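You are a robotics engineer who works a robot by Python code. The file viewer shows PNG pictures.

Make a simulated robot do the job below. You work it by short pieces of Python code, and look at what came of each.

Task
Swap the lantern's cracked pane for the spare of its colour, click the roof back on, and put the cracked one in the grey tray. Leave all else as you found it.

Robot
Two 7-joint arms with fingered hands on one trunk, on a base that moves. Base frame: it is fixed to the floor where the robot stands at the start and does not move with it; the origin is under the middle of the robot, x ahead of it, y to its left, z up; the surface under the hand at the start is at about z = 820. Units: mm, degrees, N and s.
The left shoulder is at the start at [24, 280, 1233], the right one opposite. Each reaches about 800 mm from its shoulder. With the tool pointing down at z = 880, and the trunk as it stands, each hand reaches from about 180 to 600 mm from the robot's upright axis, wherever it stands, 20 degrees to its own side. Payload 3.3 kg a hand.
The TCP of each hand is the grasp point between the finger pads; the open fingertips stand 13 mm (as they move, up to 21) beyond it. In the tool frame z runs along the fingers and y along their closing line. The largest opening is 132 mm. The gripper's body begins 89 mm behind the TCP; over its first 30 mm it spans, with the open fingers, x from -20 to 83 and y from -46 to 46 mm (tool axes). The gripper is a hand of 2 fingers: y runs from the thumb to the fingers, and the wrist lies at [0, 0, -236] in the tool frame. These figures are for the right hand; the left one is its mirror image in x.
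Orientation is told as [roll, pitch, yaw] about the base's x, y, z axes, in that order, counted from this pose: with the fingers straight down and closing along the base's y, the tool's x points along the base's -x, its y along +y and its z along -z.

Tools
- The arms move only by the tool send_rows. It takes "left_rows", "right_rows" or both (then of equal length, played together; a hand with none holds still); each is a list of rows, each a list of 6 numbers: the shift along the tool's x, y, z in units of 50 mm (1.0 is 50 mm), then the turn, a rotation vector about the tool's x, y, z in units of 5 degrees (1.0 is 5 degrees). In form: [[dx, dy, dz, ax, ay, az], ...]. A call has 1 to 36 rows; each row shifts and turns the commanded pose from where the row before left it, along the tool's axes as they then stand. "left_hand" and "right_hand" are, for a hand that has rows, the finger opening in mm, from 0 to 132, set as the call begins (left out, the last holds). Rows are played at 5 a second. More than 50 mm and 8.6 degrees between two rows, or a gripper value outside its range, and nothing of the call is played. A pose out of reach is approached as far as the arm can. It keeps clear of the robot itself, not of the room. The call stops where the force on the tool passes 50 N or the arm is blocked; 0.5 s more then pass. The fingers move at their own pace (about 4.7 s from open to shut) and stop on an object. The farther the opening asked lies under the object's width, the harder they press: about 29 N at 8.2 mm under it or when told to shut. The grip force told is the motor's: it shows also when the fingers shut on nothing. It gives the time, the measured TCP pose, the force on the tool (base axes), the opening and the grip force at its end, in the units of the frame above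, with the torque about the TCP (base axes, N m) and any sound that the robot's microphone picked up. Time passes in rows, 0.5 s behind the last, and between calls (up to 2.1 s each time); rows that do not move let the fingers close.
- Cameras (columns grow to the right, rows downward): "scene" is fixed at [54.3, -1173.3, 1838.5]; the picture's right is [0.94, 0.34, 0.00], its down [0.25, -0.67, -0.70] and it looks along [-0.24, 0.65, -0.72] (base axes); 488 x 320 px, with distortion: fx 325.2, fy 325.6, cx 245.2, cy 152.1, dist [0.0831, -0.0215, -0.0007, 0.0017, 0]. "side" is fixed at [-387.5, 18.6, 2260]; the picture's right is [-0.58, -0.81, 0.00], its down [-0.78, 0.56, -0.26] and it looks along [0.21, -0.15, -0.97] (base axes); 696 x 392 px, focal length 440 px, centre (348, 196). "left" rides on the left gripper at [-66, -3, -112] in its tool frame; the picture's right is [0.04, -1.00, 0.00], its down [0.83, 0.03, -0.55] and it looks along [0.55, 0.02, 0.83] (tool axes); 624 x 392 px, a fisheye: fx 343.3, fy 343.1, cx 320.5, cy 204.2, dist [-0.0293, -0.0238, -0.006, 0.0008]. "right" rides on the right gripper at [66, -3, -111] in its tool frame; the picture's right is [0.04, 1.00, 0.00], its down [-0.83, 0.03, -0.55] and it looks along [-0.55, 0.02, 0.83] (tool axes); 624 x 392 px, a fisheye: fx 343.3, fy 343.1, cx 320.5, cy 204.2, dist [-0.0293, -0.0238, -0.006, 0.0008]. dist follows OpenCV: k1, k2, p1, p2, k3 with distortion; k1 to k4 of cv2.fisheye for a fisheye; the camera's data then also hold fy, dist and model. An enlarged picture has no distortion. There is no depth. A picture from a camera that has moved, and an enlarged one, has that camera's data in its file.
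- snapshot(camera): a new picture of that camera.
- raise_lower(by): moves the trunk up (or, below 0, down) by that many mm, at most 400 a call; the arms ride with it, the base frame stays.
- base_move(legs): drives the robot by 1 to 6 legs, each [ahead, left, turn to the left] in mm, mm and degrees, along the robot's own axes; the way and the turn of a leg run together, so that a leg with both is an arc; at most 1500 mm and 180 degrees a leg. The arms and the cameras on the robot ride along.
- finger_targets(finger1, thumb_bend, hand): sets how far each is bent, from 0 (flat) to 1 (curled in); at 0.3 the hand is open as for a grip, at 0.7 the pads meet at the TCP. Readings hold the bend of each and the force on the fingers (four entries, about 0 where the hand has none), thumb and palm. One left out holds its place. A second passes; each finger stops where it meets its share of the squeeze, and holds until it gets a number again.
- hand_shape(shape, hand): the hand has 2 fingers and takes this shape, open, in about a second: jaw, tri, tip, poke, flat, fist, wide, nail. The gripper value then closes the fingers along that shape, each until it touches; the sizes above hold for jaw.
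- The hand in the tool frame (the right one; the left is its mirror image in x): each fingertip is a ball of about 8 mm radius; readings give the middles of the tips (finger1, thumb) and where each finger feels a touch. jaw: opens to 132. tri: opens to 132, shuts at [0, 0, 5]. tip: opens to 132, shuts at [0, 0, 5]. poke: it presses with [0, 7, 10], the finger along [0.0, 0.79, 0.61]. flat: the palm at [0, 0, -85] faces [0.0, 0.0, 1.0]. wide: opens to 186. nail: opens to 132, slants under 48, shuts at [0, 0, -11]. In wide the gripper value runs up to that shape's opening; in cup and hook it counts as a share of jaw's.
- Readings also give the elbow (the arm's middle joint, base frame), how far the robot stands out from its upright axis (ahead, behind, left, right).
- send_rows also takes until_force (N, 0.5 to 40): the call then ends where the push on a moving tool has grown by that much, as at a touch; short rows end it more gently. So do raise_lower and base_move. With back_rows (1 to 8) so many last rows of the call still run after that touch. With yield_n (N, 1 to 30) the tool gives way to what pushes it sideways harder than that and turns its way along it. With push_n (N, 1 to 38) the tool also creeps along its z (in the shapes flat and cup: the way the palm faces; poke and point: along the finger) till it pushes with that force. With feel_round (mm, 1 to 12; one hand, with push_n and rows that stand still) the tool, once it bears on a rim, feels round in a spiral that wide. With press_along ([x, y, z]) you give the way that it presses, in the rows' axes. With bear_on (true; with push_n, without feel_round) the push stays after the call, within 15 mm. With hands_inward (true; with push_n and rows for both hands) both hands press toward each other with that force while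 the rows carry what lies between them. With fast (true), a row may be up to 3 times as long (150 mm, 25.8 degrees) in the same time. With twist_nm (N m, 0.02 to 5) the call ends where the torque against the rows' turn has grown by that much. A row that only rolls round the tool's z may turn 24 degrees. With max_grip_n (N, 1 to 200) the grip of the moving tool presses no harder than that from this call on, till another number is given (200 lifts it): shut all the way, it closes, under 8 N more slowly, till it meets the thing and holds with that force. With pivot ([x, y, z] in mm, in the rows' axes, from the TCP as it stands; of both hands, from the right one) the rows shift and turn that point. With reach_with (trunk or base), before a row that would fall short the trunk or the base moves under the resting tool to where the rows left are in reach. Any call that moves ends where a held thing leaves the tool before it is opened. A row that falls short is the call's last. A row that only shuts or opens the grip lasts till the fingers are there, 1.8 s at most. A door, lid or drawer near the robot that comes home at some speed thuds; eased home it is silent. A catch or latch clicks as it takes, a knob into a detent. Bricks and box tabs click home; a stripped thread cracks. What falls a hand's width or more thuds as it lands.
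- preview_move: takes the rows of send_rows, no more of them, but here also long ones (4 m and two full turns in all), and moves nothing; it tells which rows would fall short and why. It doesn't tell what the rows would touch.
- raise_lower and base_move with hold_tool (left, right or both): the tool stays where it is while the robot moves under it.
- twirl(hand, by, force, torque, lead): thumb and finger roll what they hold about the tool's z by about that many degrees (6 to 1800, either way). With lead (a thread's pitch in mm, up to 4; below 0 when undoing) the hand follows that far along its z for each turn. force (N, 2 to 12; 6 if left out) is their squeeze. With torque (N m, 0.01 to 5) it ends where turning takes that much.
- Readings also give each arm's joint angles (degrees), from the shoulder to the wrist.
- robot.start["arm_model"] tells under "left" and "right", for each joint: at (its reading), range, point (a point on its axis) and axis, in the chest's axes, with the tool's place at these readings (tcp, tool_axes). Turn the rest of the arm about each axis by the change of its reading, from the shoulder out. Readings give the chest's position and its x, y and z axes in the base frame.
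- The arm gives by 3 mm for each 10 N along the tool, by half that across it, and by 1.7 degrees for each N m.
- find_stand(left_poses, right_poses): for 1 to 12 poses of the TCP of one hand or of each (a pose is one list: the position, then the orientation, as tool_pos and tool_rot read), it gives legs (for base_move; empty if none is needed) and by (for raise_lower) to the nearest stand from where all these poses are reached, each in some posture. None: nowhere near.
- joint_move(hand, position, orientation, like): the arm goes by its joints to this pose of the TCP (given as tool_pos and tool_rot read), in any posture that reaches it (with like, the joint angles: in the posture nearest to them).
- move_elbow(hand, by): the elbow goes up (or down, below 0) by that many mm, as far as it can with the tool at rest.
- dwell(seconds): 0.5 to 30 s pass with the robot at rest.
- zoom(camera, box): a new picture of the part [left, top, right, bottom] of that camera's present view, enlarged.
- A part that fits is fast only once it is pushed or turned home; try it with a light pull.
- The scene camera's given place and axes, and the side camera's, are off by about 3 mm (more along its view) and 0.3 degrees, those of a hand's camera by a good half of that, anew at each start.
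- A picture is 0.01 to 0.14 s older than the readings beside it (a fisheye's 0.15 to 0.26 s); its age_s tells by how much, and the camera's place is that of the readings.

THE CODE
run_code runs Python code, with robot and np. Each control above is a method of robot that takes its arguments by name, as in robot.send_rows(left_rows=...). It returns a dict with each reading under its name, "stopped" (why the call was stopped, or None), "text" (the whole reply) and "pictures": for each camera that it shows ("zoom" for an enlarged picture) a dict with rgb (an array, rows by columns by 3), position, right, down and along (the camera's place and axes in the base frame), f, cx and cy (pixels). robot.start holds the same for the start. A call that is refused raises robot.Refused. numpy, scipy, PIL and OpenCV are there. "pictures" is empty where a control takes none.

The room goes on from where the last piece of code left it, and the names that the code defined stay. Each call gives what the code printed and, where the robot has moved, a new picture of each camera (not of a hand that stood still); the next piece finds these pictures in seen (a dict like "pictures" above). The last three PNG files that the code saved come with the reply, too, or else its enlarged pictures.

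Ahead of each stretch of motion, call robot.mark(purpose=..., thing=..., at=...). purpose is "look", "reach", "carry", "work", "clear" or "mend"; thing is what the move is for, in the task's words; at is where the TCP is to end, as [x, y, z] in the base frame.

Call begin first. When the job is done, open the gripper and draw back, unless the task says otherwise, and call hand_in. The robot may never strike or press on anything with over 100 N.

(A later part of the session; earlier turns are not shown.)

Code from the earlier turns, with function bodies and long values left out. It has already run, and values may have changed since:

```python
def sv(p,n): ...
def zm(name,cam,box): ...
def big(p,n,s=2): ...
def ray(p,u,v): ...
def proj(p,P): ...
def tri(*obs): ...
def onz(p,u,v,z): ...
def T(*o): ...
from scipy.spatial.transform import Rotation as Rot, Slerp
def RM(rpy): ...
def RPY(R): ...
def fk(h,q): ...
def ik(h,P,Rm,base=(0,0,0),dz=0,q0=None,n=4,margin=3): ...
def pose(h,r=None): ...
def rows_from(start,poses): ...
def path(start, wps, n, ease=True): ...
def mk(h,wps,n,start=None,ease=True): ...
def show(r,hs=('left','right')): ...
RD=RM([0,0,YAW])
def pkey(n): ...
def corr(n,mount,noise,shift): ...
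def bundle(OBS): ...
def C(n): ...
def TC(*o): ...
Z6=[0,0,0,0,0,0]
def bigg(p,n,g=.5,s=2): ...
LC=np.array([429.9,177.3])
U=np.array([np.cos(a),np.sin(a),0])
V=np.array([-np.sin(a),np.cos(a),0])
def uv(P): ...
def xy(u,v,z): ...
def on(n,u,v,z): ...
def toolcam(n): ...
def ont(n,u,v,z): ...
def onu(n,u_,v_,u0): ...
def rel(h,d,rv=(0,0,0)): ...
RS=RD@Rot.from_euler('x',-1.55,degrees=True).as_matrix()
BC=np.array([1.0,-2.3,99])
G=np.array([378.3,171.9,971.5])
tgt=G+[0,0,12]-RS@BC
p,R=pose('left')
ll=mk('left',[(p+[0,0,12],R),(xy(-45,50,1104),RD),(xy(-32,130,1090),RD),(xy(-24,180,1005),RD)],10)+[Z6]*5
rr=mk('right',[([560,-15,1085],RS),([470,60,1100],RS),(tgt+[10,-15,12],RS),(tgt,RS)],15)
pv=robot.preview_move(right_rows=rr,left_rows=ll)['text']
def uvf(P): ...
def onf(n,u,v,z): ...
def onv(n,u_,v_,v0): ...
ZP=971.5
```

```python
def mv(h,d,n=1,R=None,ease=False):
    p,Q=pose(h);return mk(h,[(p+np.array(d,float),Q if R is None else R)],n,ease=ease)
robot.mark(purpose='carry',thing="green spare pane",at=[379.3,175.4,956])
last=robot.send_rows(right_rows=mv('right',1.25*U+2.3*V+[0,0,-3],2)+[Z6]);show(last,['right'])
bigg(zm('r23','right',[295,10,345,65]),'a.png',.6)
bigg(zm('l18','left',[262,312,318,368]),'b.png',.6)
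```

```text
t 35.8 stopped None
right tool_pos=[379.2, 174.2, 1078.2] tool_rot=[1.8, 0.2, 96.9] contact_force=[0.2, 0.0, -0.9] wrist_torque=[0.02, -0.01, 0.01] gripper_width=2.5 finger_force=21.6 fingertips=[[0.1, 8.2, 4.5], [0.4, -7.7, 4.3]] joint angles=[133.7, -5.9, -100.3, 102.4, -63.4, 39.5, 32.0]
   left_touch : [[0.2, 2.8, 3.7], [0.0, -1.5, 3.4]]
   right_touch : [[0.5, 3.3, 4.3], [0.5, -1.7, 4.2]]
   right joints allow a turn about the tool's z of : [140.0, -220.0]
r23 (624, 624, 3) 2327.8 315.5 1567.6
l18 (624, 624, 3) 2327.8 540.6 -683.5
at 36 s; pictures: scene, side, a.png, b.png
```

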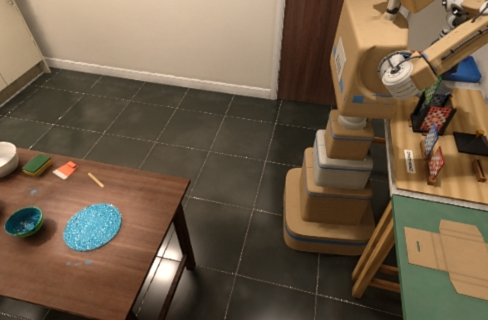

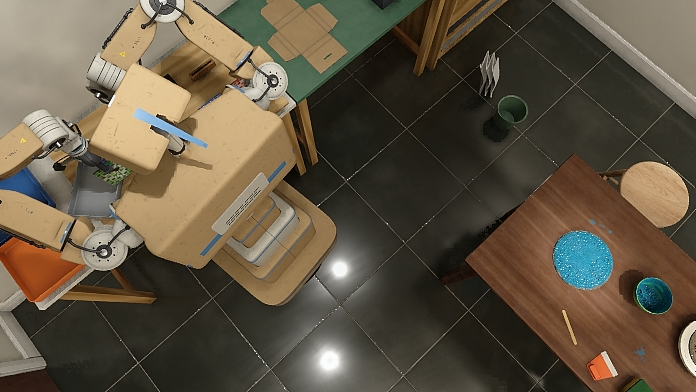

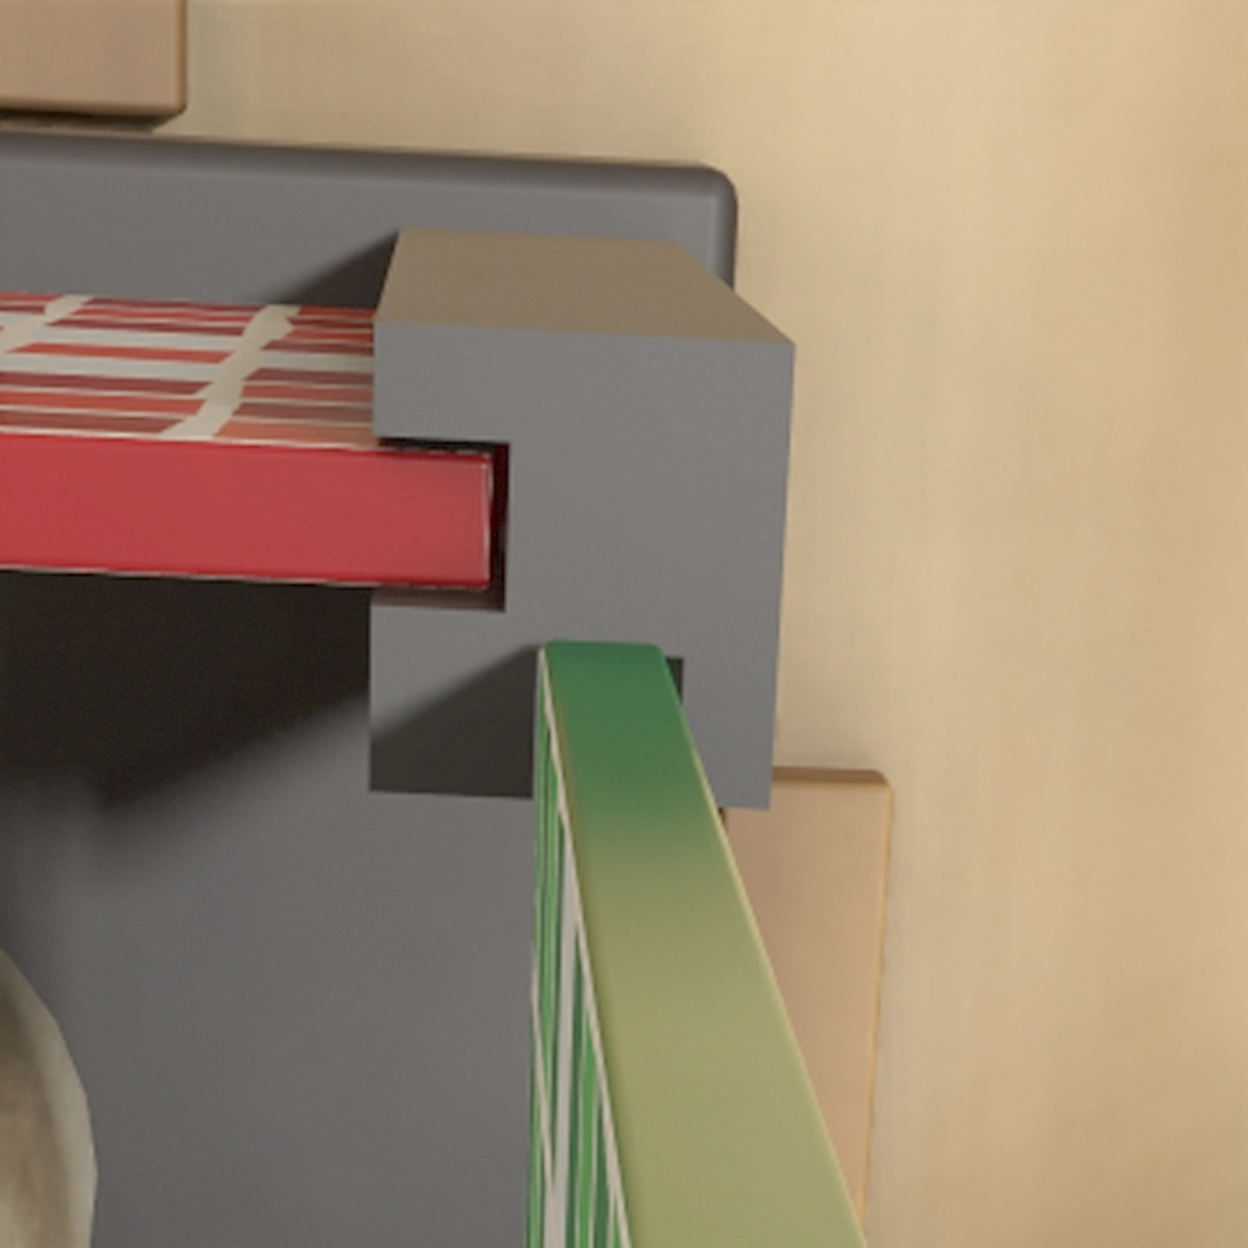

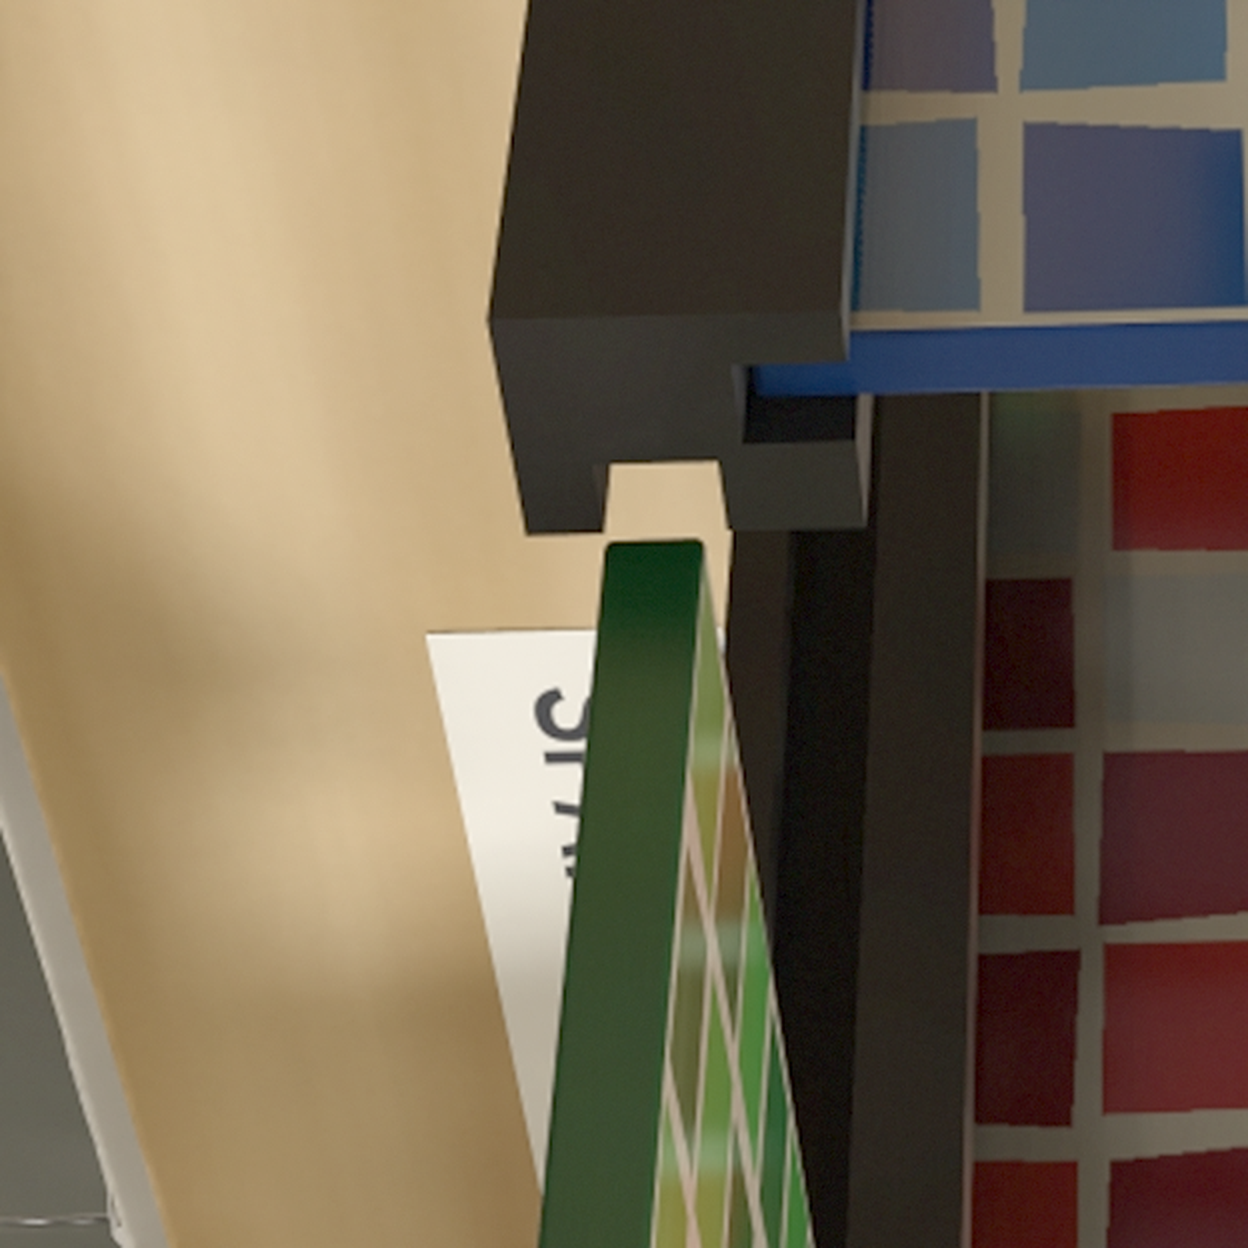

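```python
last=robot.send_rows(right_rows=mv('right',-.15*U+1.6*V+[0,0,-1],1)+[Z6]);show(last,['right'])
bigg(zm('r24','right',[295,10,345,65]),'a.png',.6)
bigg(zm('l19','left',[262,312,318,368]),'b.png',.6)
```

```text
t 36.5 stopped None
right tool_pos=[379.1, 177.9, 1078.2] tool_rot=[1.8, 0.2, 96.9] contact_force=[-0.1, 0.0, -2.1] wrist_torque=[-0.03, -0.02, 0.02] gripper_width=2.5 finger_force=21.8 fingertips=[[0.1, 8.2, 4.5], [0.4, -7.7, 4.3]] joint angles=[133.6, -6.3, -100.3, 102.1, -63.4, 39.4, 32.2]
   left_touch : [[0.6, 2.7, 3.7], [-0.2, -2.0, 3.7]]
   right_touch : [[-0.1, 2.9, 4.3], [-0.5, -1.9, 4.2]]
   right joints allow a turn about the tool's z of : [140.0, -220.0]
r24 (624, 624, 3) 2327.8 315.5 1567.6
l19 (624, 624, 3) 2327.8 540.6 -683.5
at 37 s; pictures: scene, side, a.png, b.png
```

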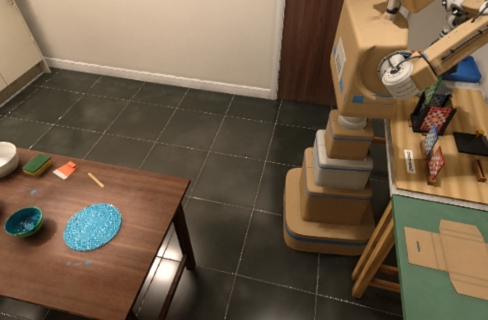

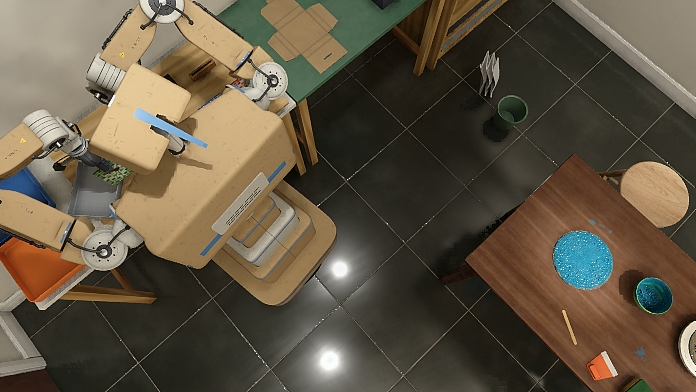

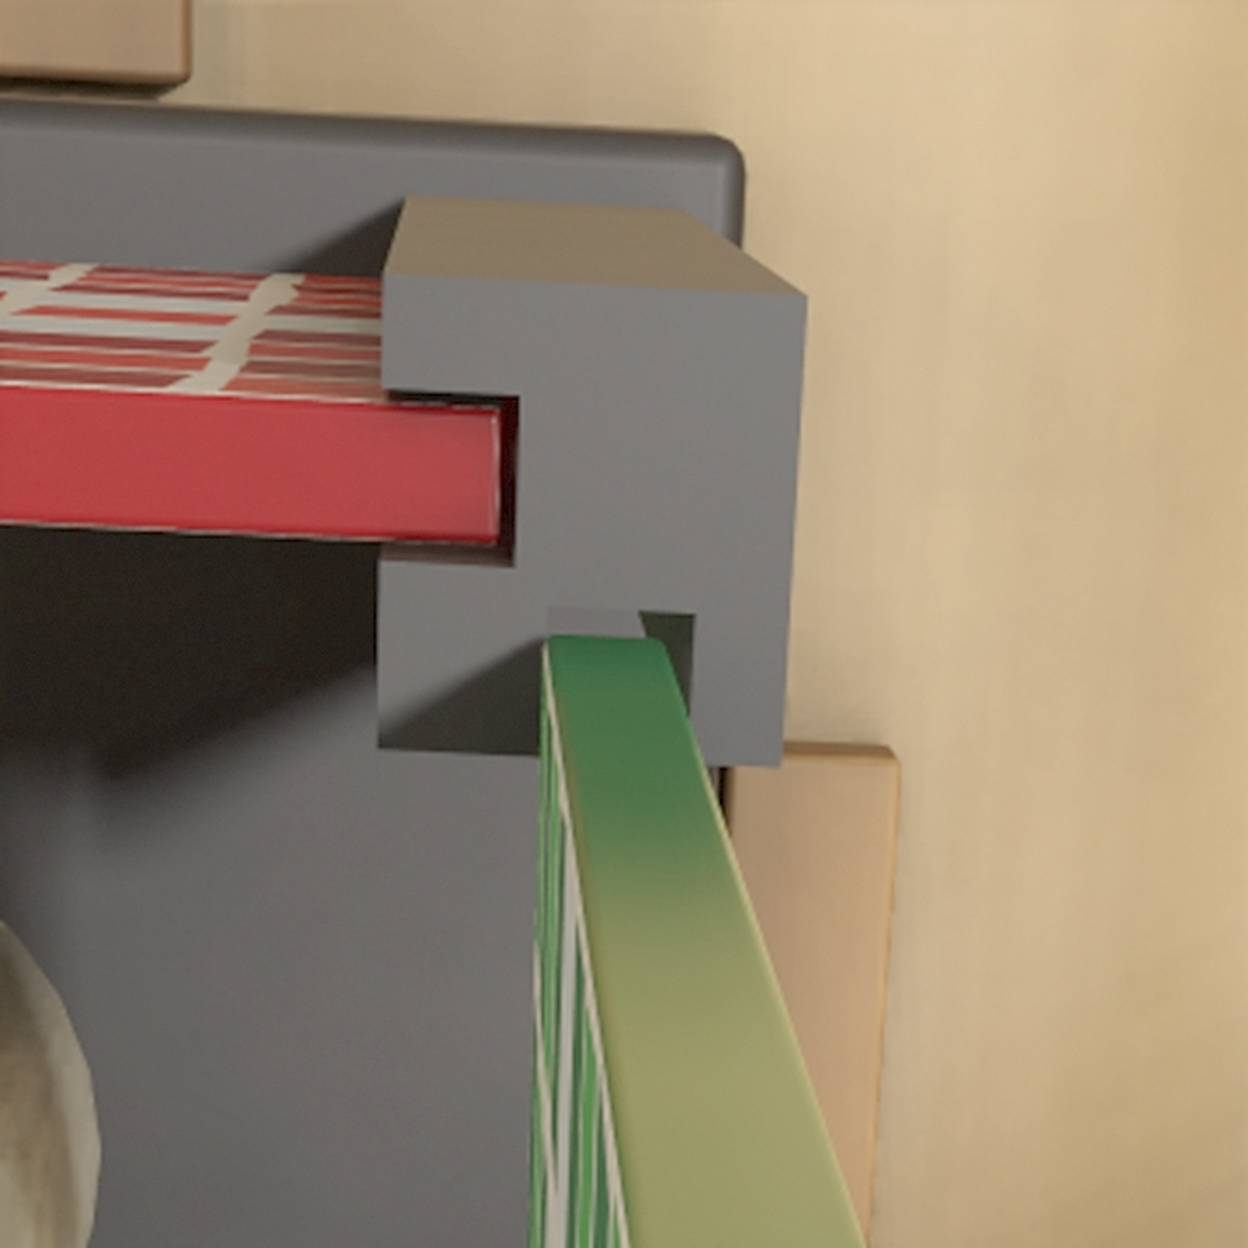

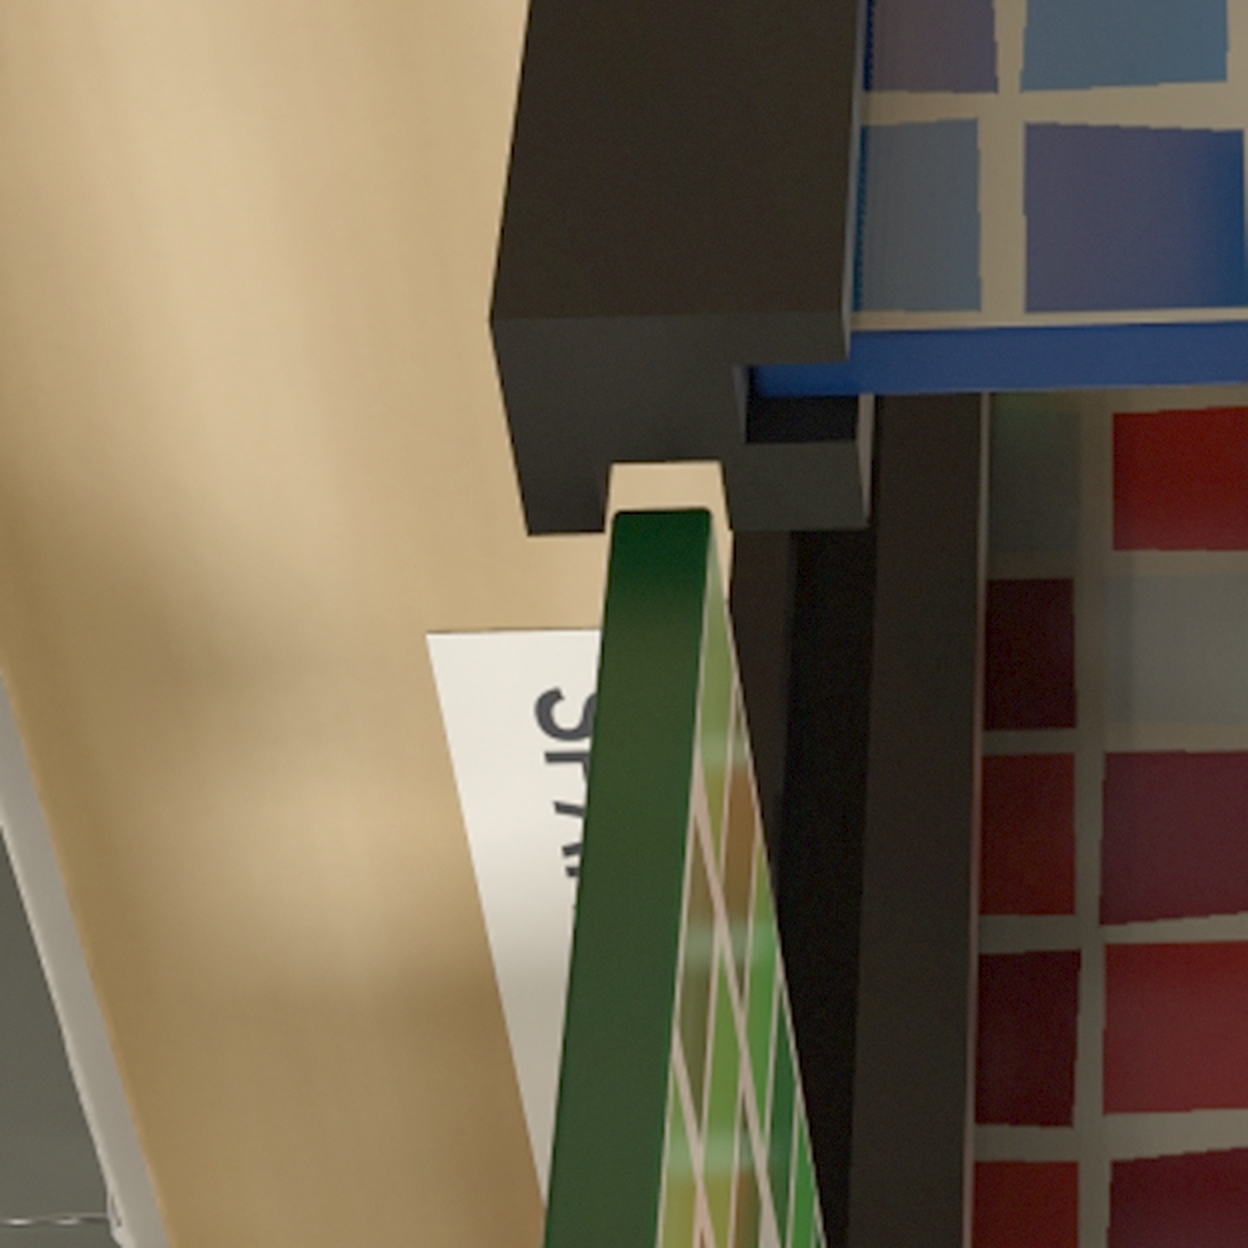

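```python
p,R=pose('right')
rr=rows_from((p,R),[(p-.65*U,R),(p-.65*U+[0,0,-1],R)]+[(p-.65*U+[0,0,-z],R) for z in (3,6,9,12)])
last=robot.send_rows(right_rows=rr,until_force=3);show(last,['right'])
bigg(zm('r25','right',[295,10,345,65]),'a.png',.6)
bigg(zm('l20','left',[262,312,318,368]),'b.png',.6)
```

```text
t 38.1 stopped None
right tool_pos=[377.6, 176.8, 1066.4] tool_rot=[1.8, 0.2, 96.9] contact_force=[-0.3, 0.0, -1.0] wrist_torque=[-0.03, -0.03, -0.01] gripper_width=2.5 finger_force=21.8 fingertips=[[0.1, 8.2, 4.5], [0.4, -7.7, 4.3]] joint angles=[132.0, -6.5, -100.8, 103.1, -62.9, 37.3, 33.0]
   left_touch : [[-0.2, 3.1, 3.9], [0.3, -1.7, 3.8]]
   right_touch : [[-0.7, 3.0, 3.8], [0.6, -1.9, 3.5]]
   right joints allow a turn about the tool's z of : [140.0, -220.0]
r25 (624, 624, 3) 2327.8 315.5 1567.6
l20 (624, 624, 3) 2327.8 540.6 -683.5
at 38 s; pictures: scene, right, side, a.png, b.png
```

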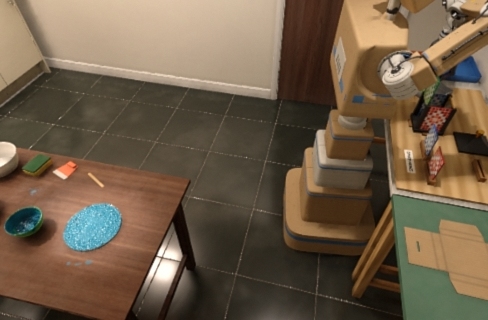

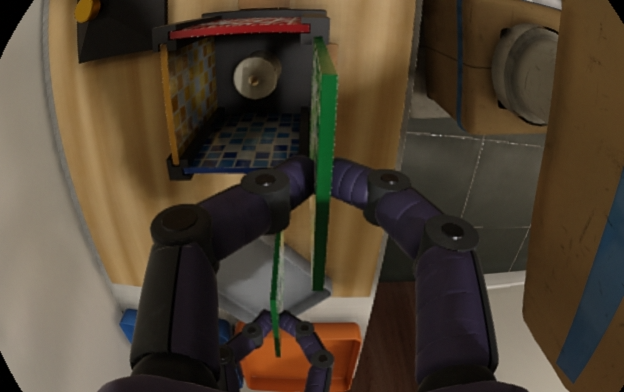

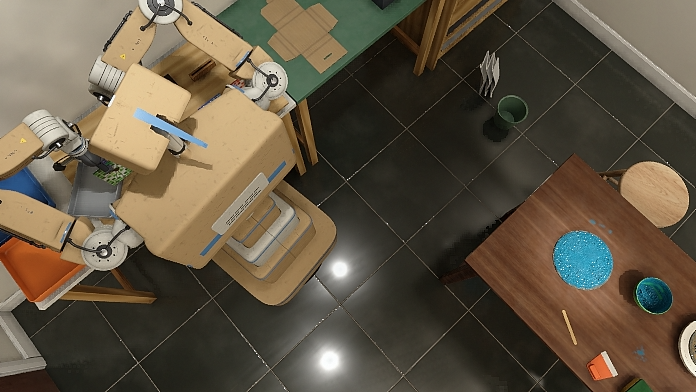

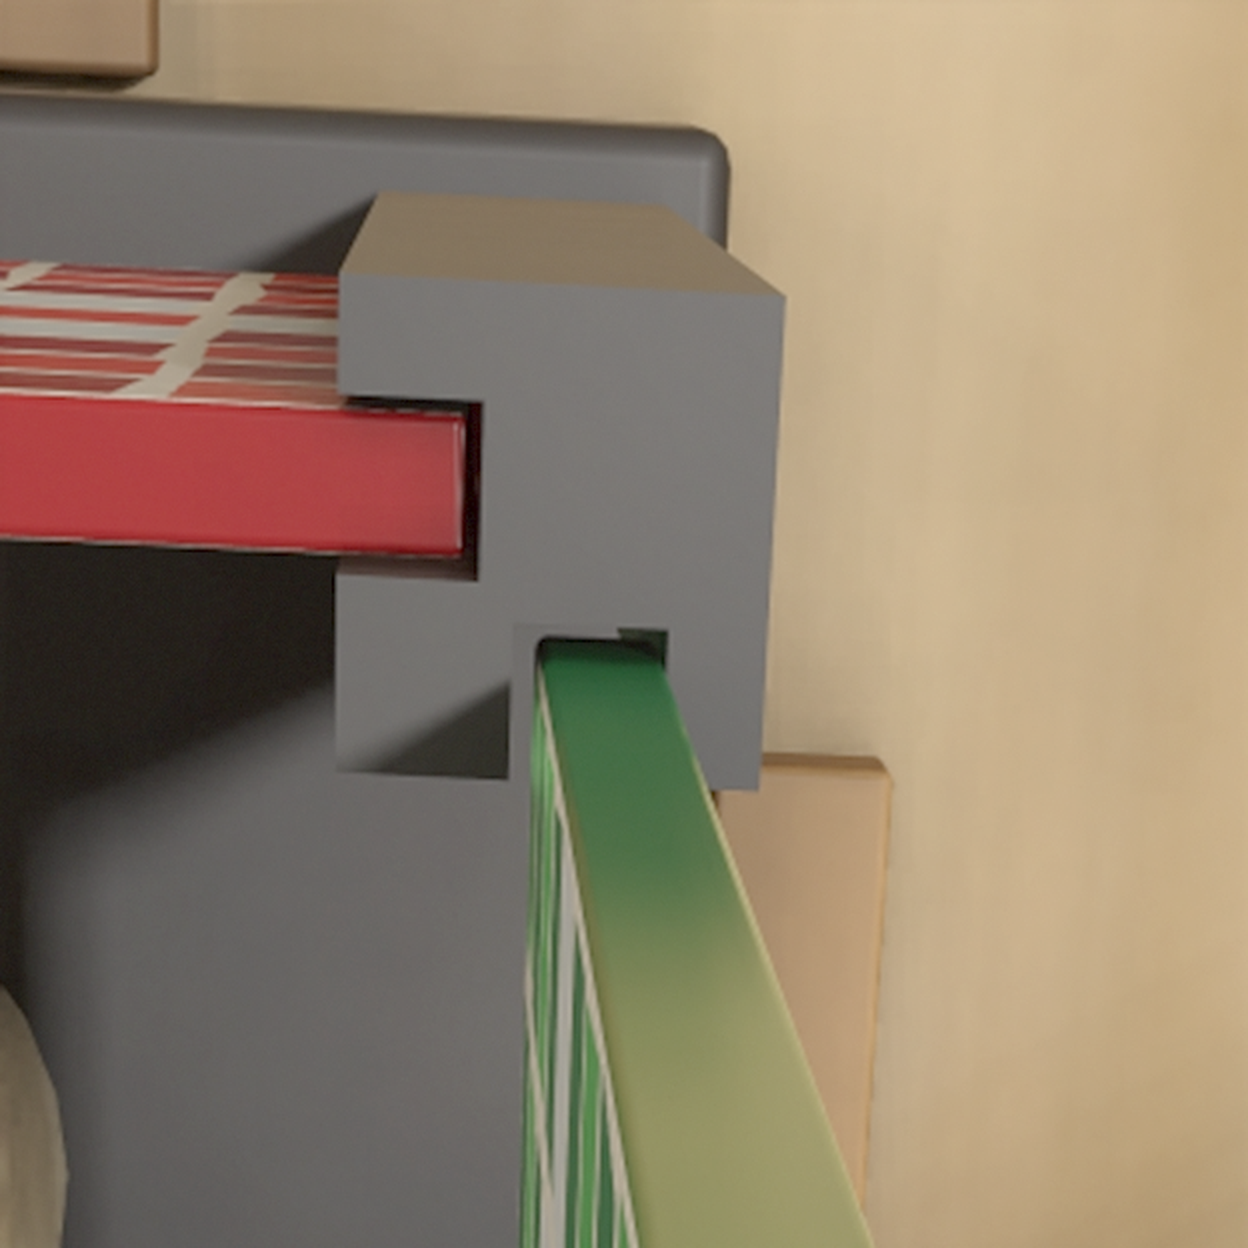

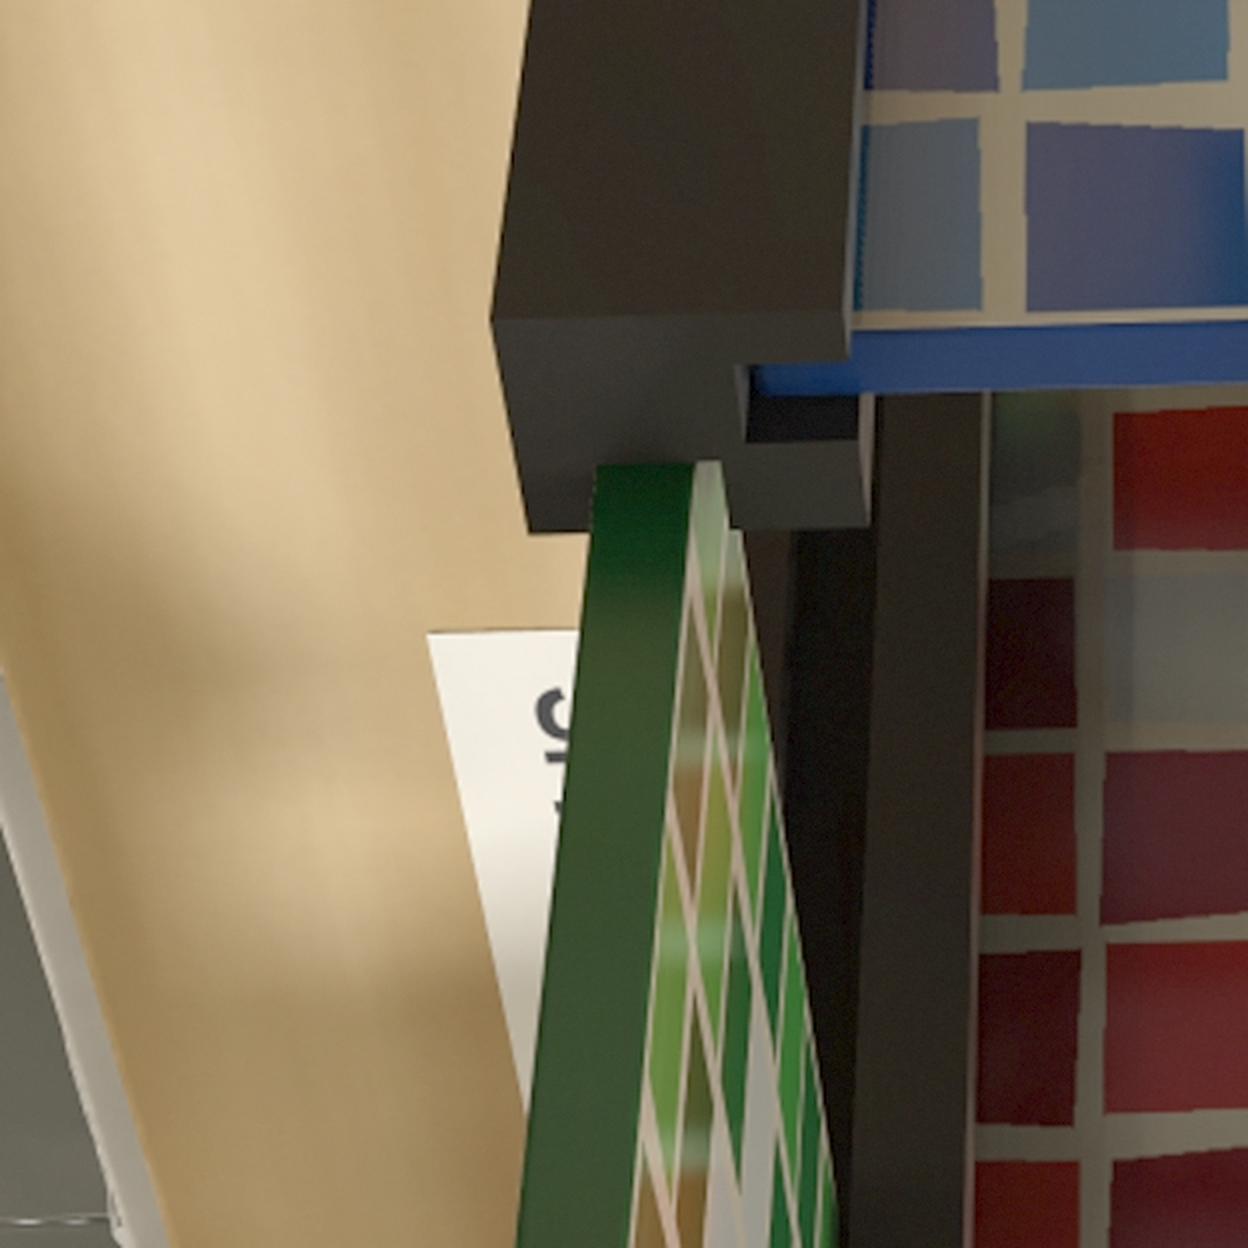

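```python
p,R=pose('right')
zs=[10,20,30,40,50,60,70,80,90,98,104,108,111,114]
rr=rows_from((p,R),[(p+.4*U+[0,0,-z],R) for z in zs])
print(robot.preview_move(right_rows=rr)['text'])
robot.mark(purpose='work',thing="green spare pane",at=[378,176.8,955])
last=robot.send_rows(right_rows=rr,until_force=5);show(last,['right'])
bigg(zm('r26','right',[260,0,390,300]),'a.png',.6)
bigg(zm('l21','left',[240,290,360,392]),'b.png',.6)
```

```text
every row is in reach
right fingertips at the last pose, as now bent (base frame): [[370.0, 175.0, 948.0], [385.0, 177.0, 948.0]]
t 43.6 stopped stopped in row 14 (right hand): the force on the tool changed by as much as was asked; the commanded pose now lies on the row's line, as far along as the tool got
right tool_pos=[378.8, 177.0, 953.6] tool_rot=[1.8, 0.2, 96.9] contact_force=[0.0, 0.8, -1.1] wrist_torque=[0.05, -0.02, 0.01] gripper_width=2.5 finger_force=21.7 fingertips=[[0.1, 8.2, 4.5], [0.4, -7.7, 4.3]] joint angles=[117.8, -11.2, -110.8, 105.3, -57.2, 20.2, 35.5]
   left_touch : [[0.3, 3.1, 4.0], [0.0, -2.2, 4.1]]
   right_touch : [[-0.2, 3.7, 3.9], [0.1, -2.8, 3.5]]
   right joints allow a turn about the tool's z of : [140.0, -60.0]
   stopped in row 14 (right hand) : the force on the tool changed by as much as was asked; the commanded pose now lies on the row's line, as far along as the tool got
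r26 (624, 624, 3) 626.6 301.8 440.7
l21 (624, 624, 3) 1550.1 420.9 -378.7
at 44 s; pictures: scene, right, side, a.png, b.png
```

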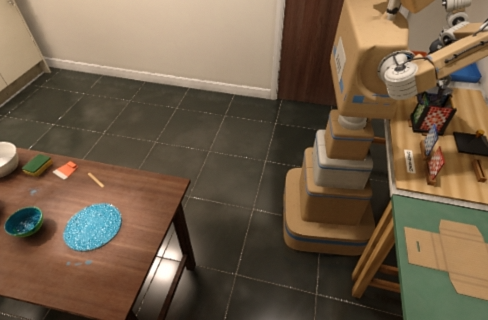

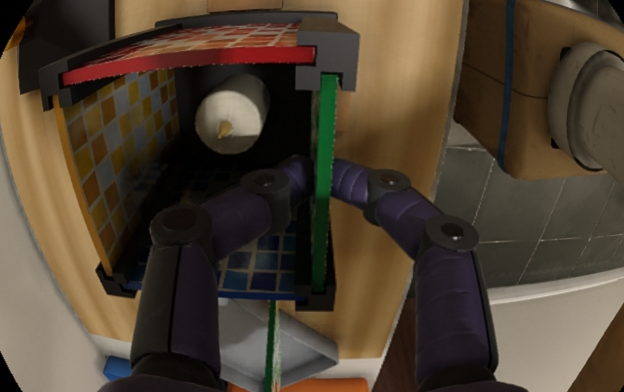

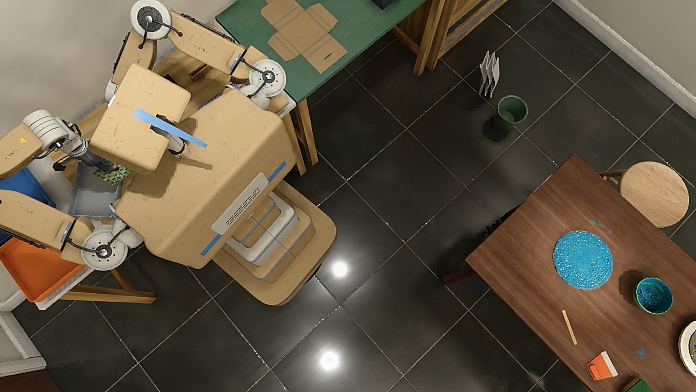

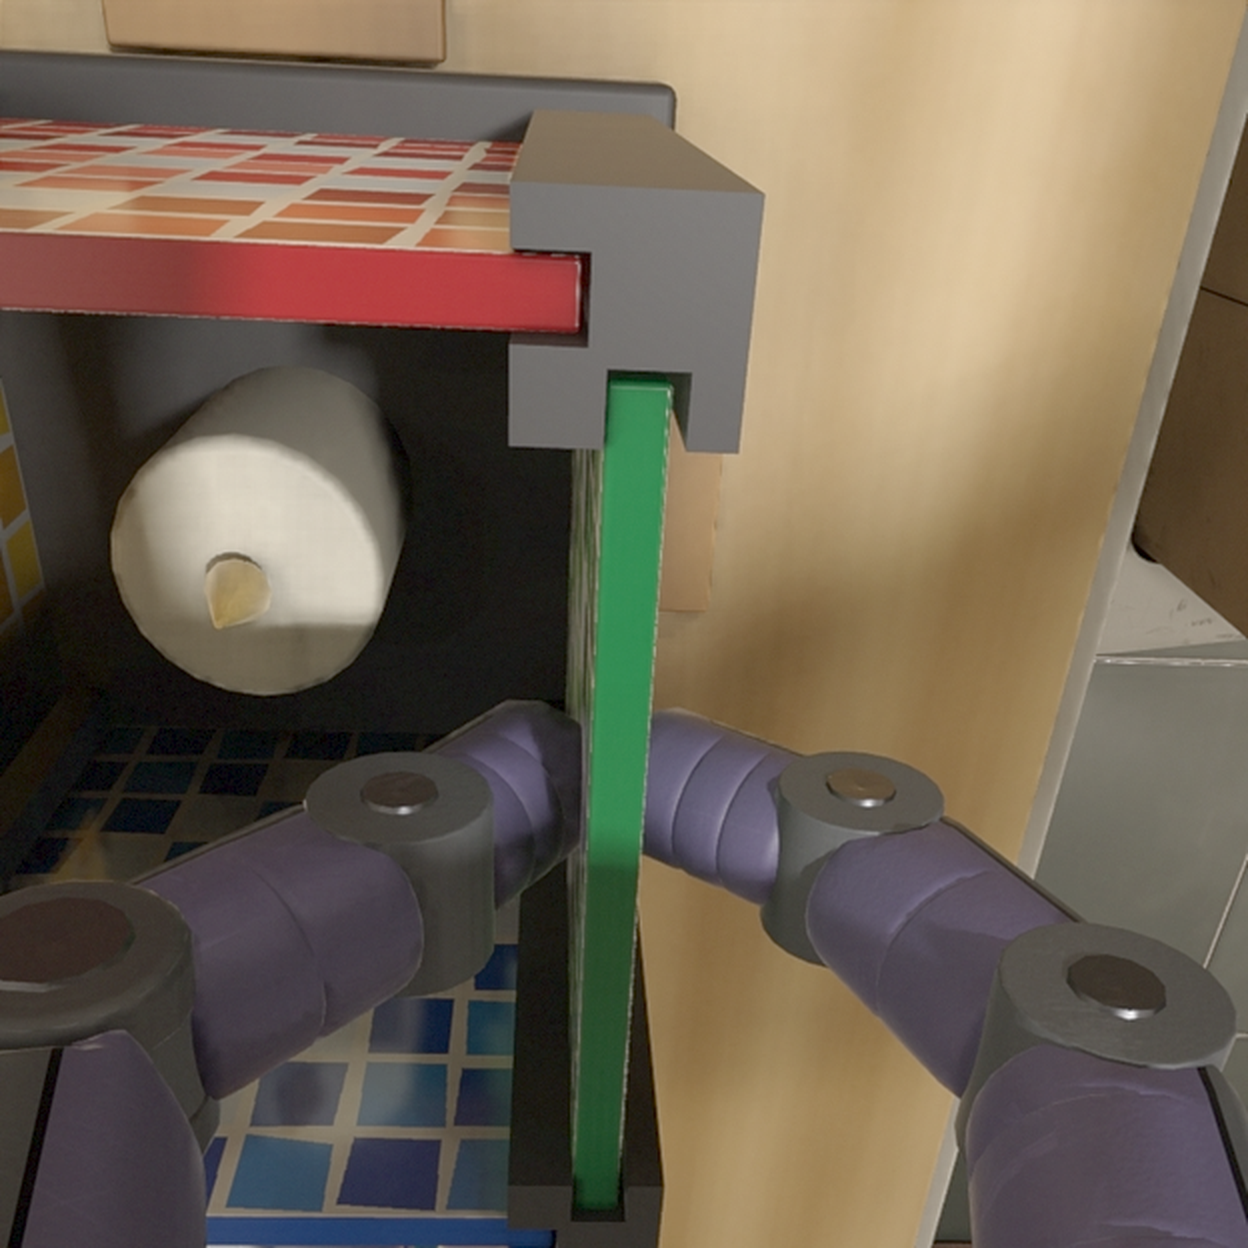

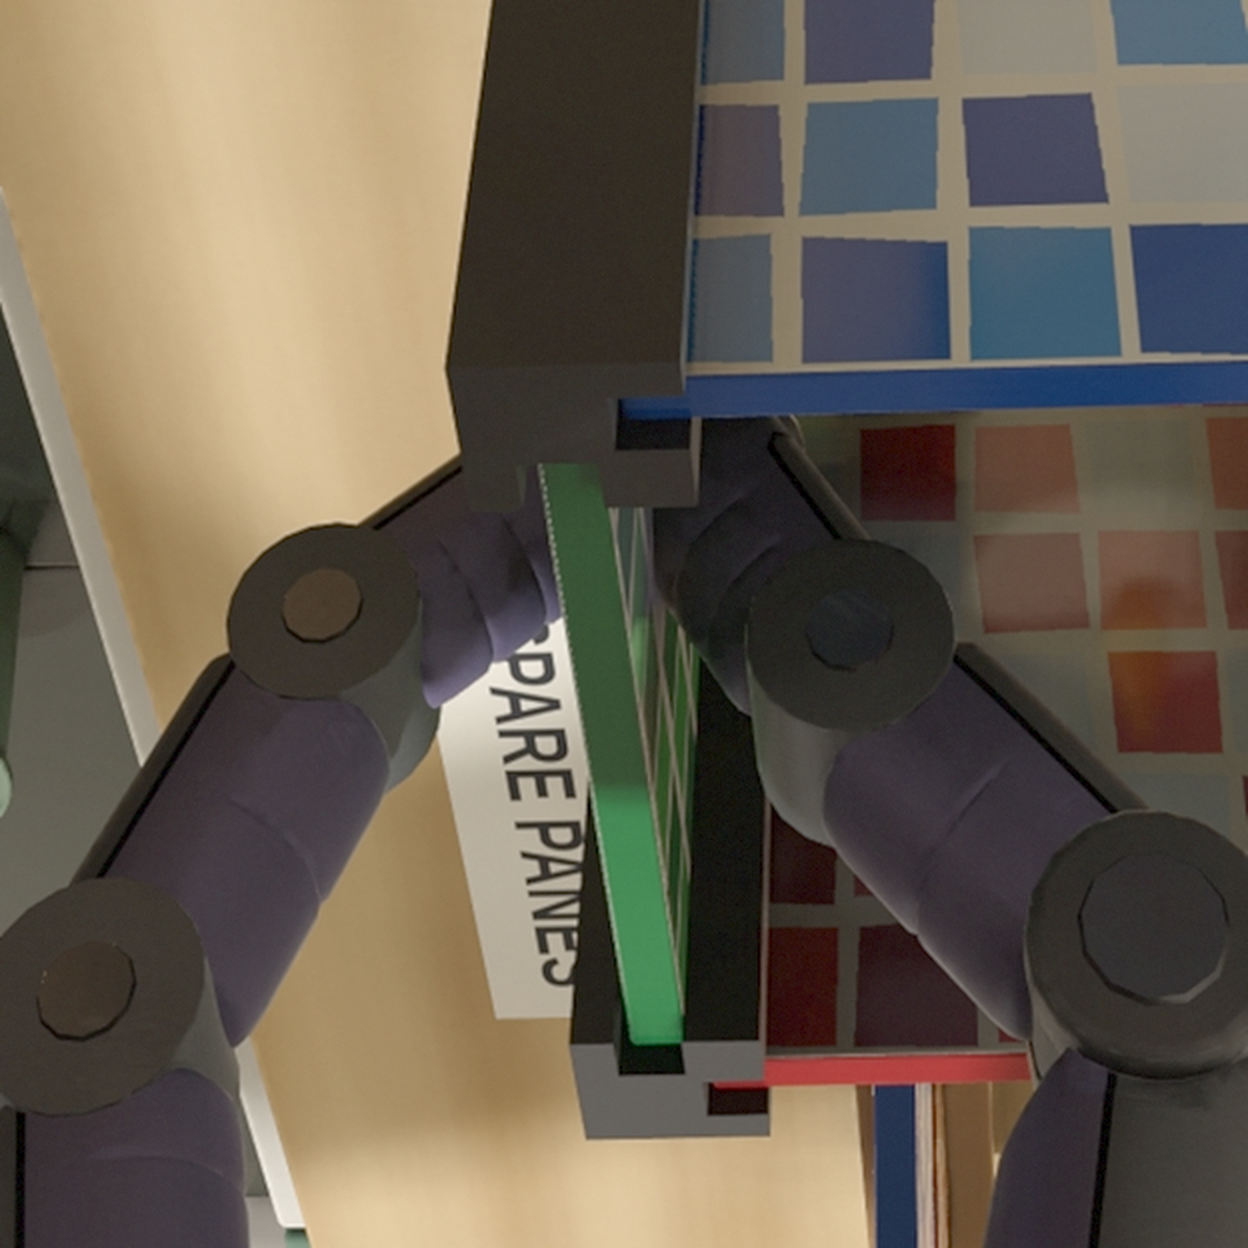

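```python
p,R=pose('right')
K=np.array([599.7,108.8,905])
rr=[Z6]*2+mk('right',[(p+[0,0,42],R),([440,165,1012],RD),([560,120,1004],RD),(K+[0,0,55],RD),(K,RD)],15)
pv=robot.preview_move(right_rows=rr)['text'];print(pv)
if 'short' not in pv:
    robot.mark(purpose='reach',thing="lantern's roof",at=list(K))
    last=robot.send_rows(right_rows=rr,right_hand=40,max_grip_n=200);show(last,['right'])
    bigg(zm('r27','right',[195,0,455,235]),'a.png',.7)
    bigg(zm('l22','left',[265,290,435,392]),'b.png',.6)
```

```text
every row is in reach
right fingertips at the last pose, as now bent (base frame): [[591.0, 107.0, 902.0], [606.0, 108.0, 902.0]]
t 48.5 stopped None
right tool_pos=[600.3, 107.3, 905.3] tool_rot=[-0.1, 0.0, 96.4] contact_force=[0.0, 0.2, 0.0] wrist_torque=[-0.01, -0.01, 0.0] gripper_width=41.6 finger_force=0.0 fingertips=[[0.0, 28.3, 5.5], [0.1, -28.7, 3.2]] joint angles=[105.7, 0.0, -129.0, 68.9, -57.6, 26.8, -9.6]
   left_touch : [[0.9, 2.4, 3.8], [-0.5, -2.0, 4.0]]
   right joints allow a turn about the tool's z of : [200.0, -170.0]
r27 (624, 624, 3) 660.4 299.3 526.8
l22 (624, 624, 3) 1071.9 198.1 -175.0
at 48 s; pictures: scene, right, side, a.png, b.png
```

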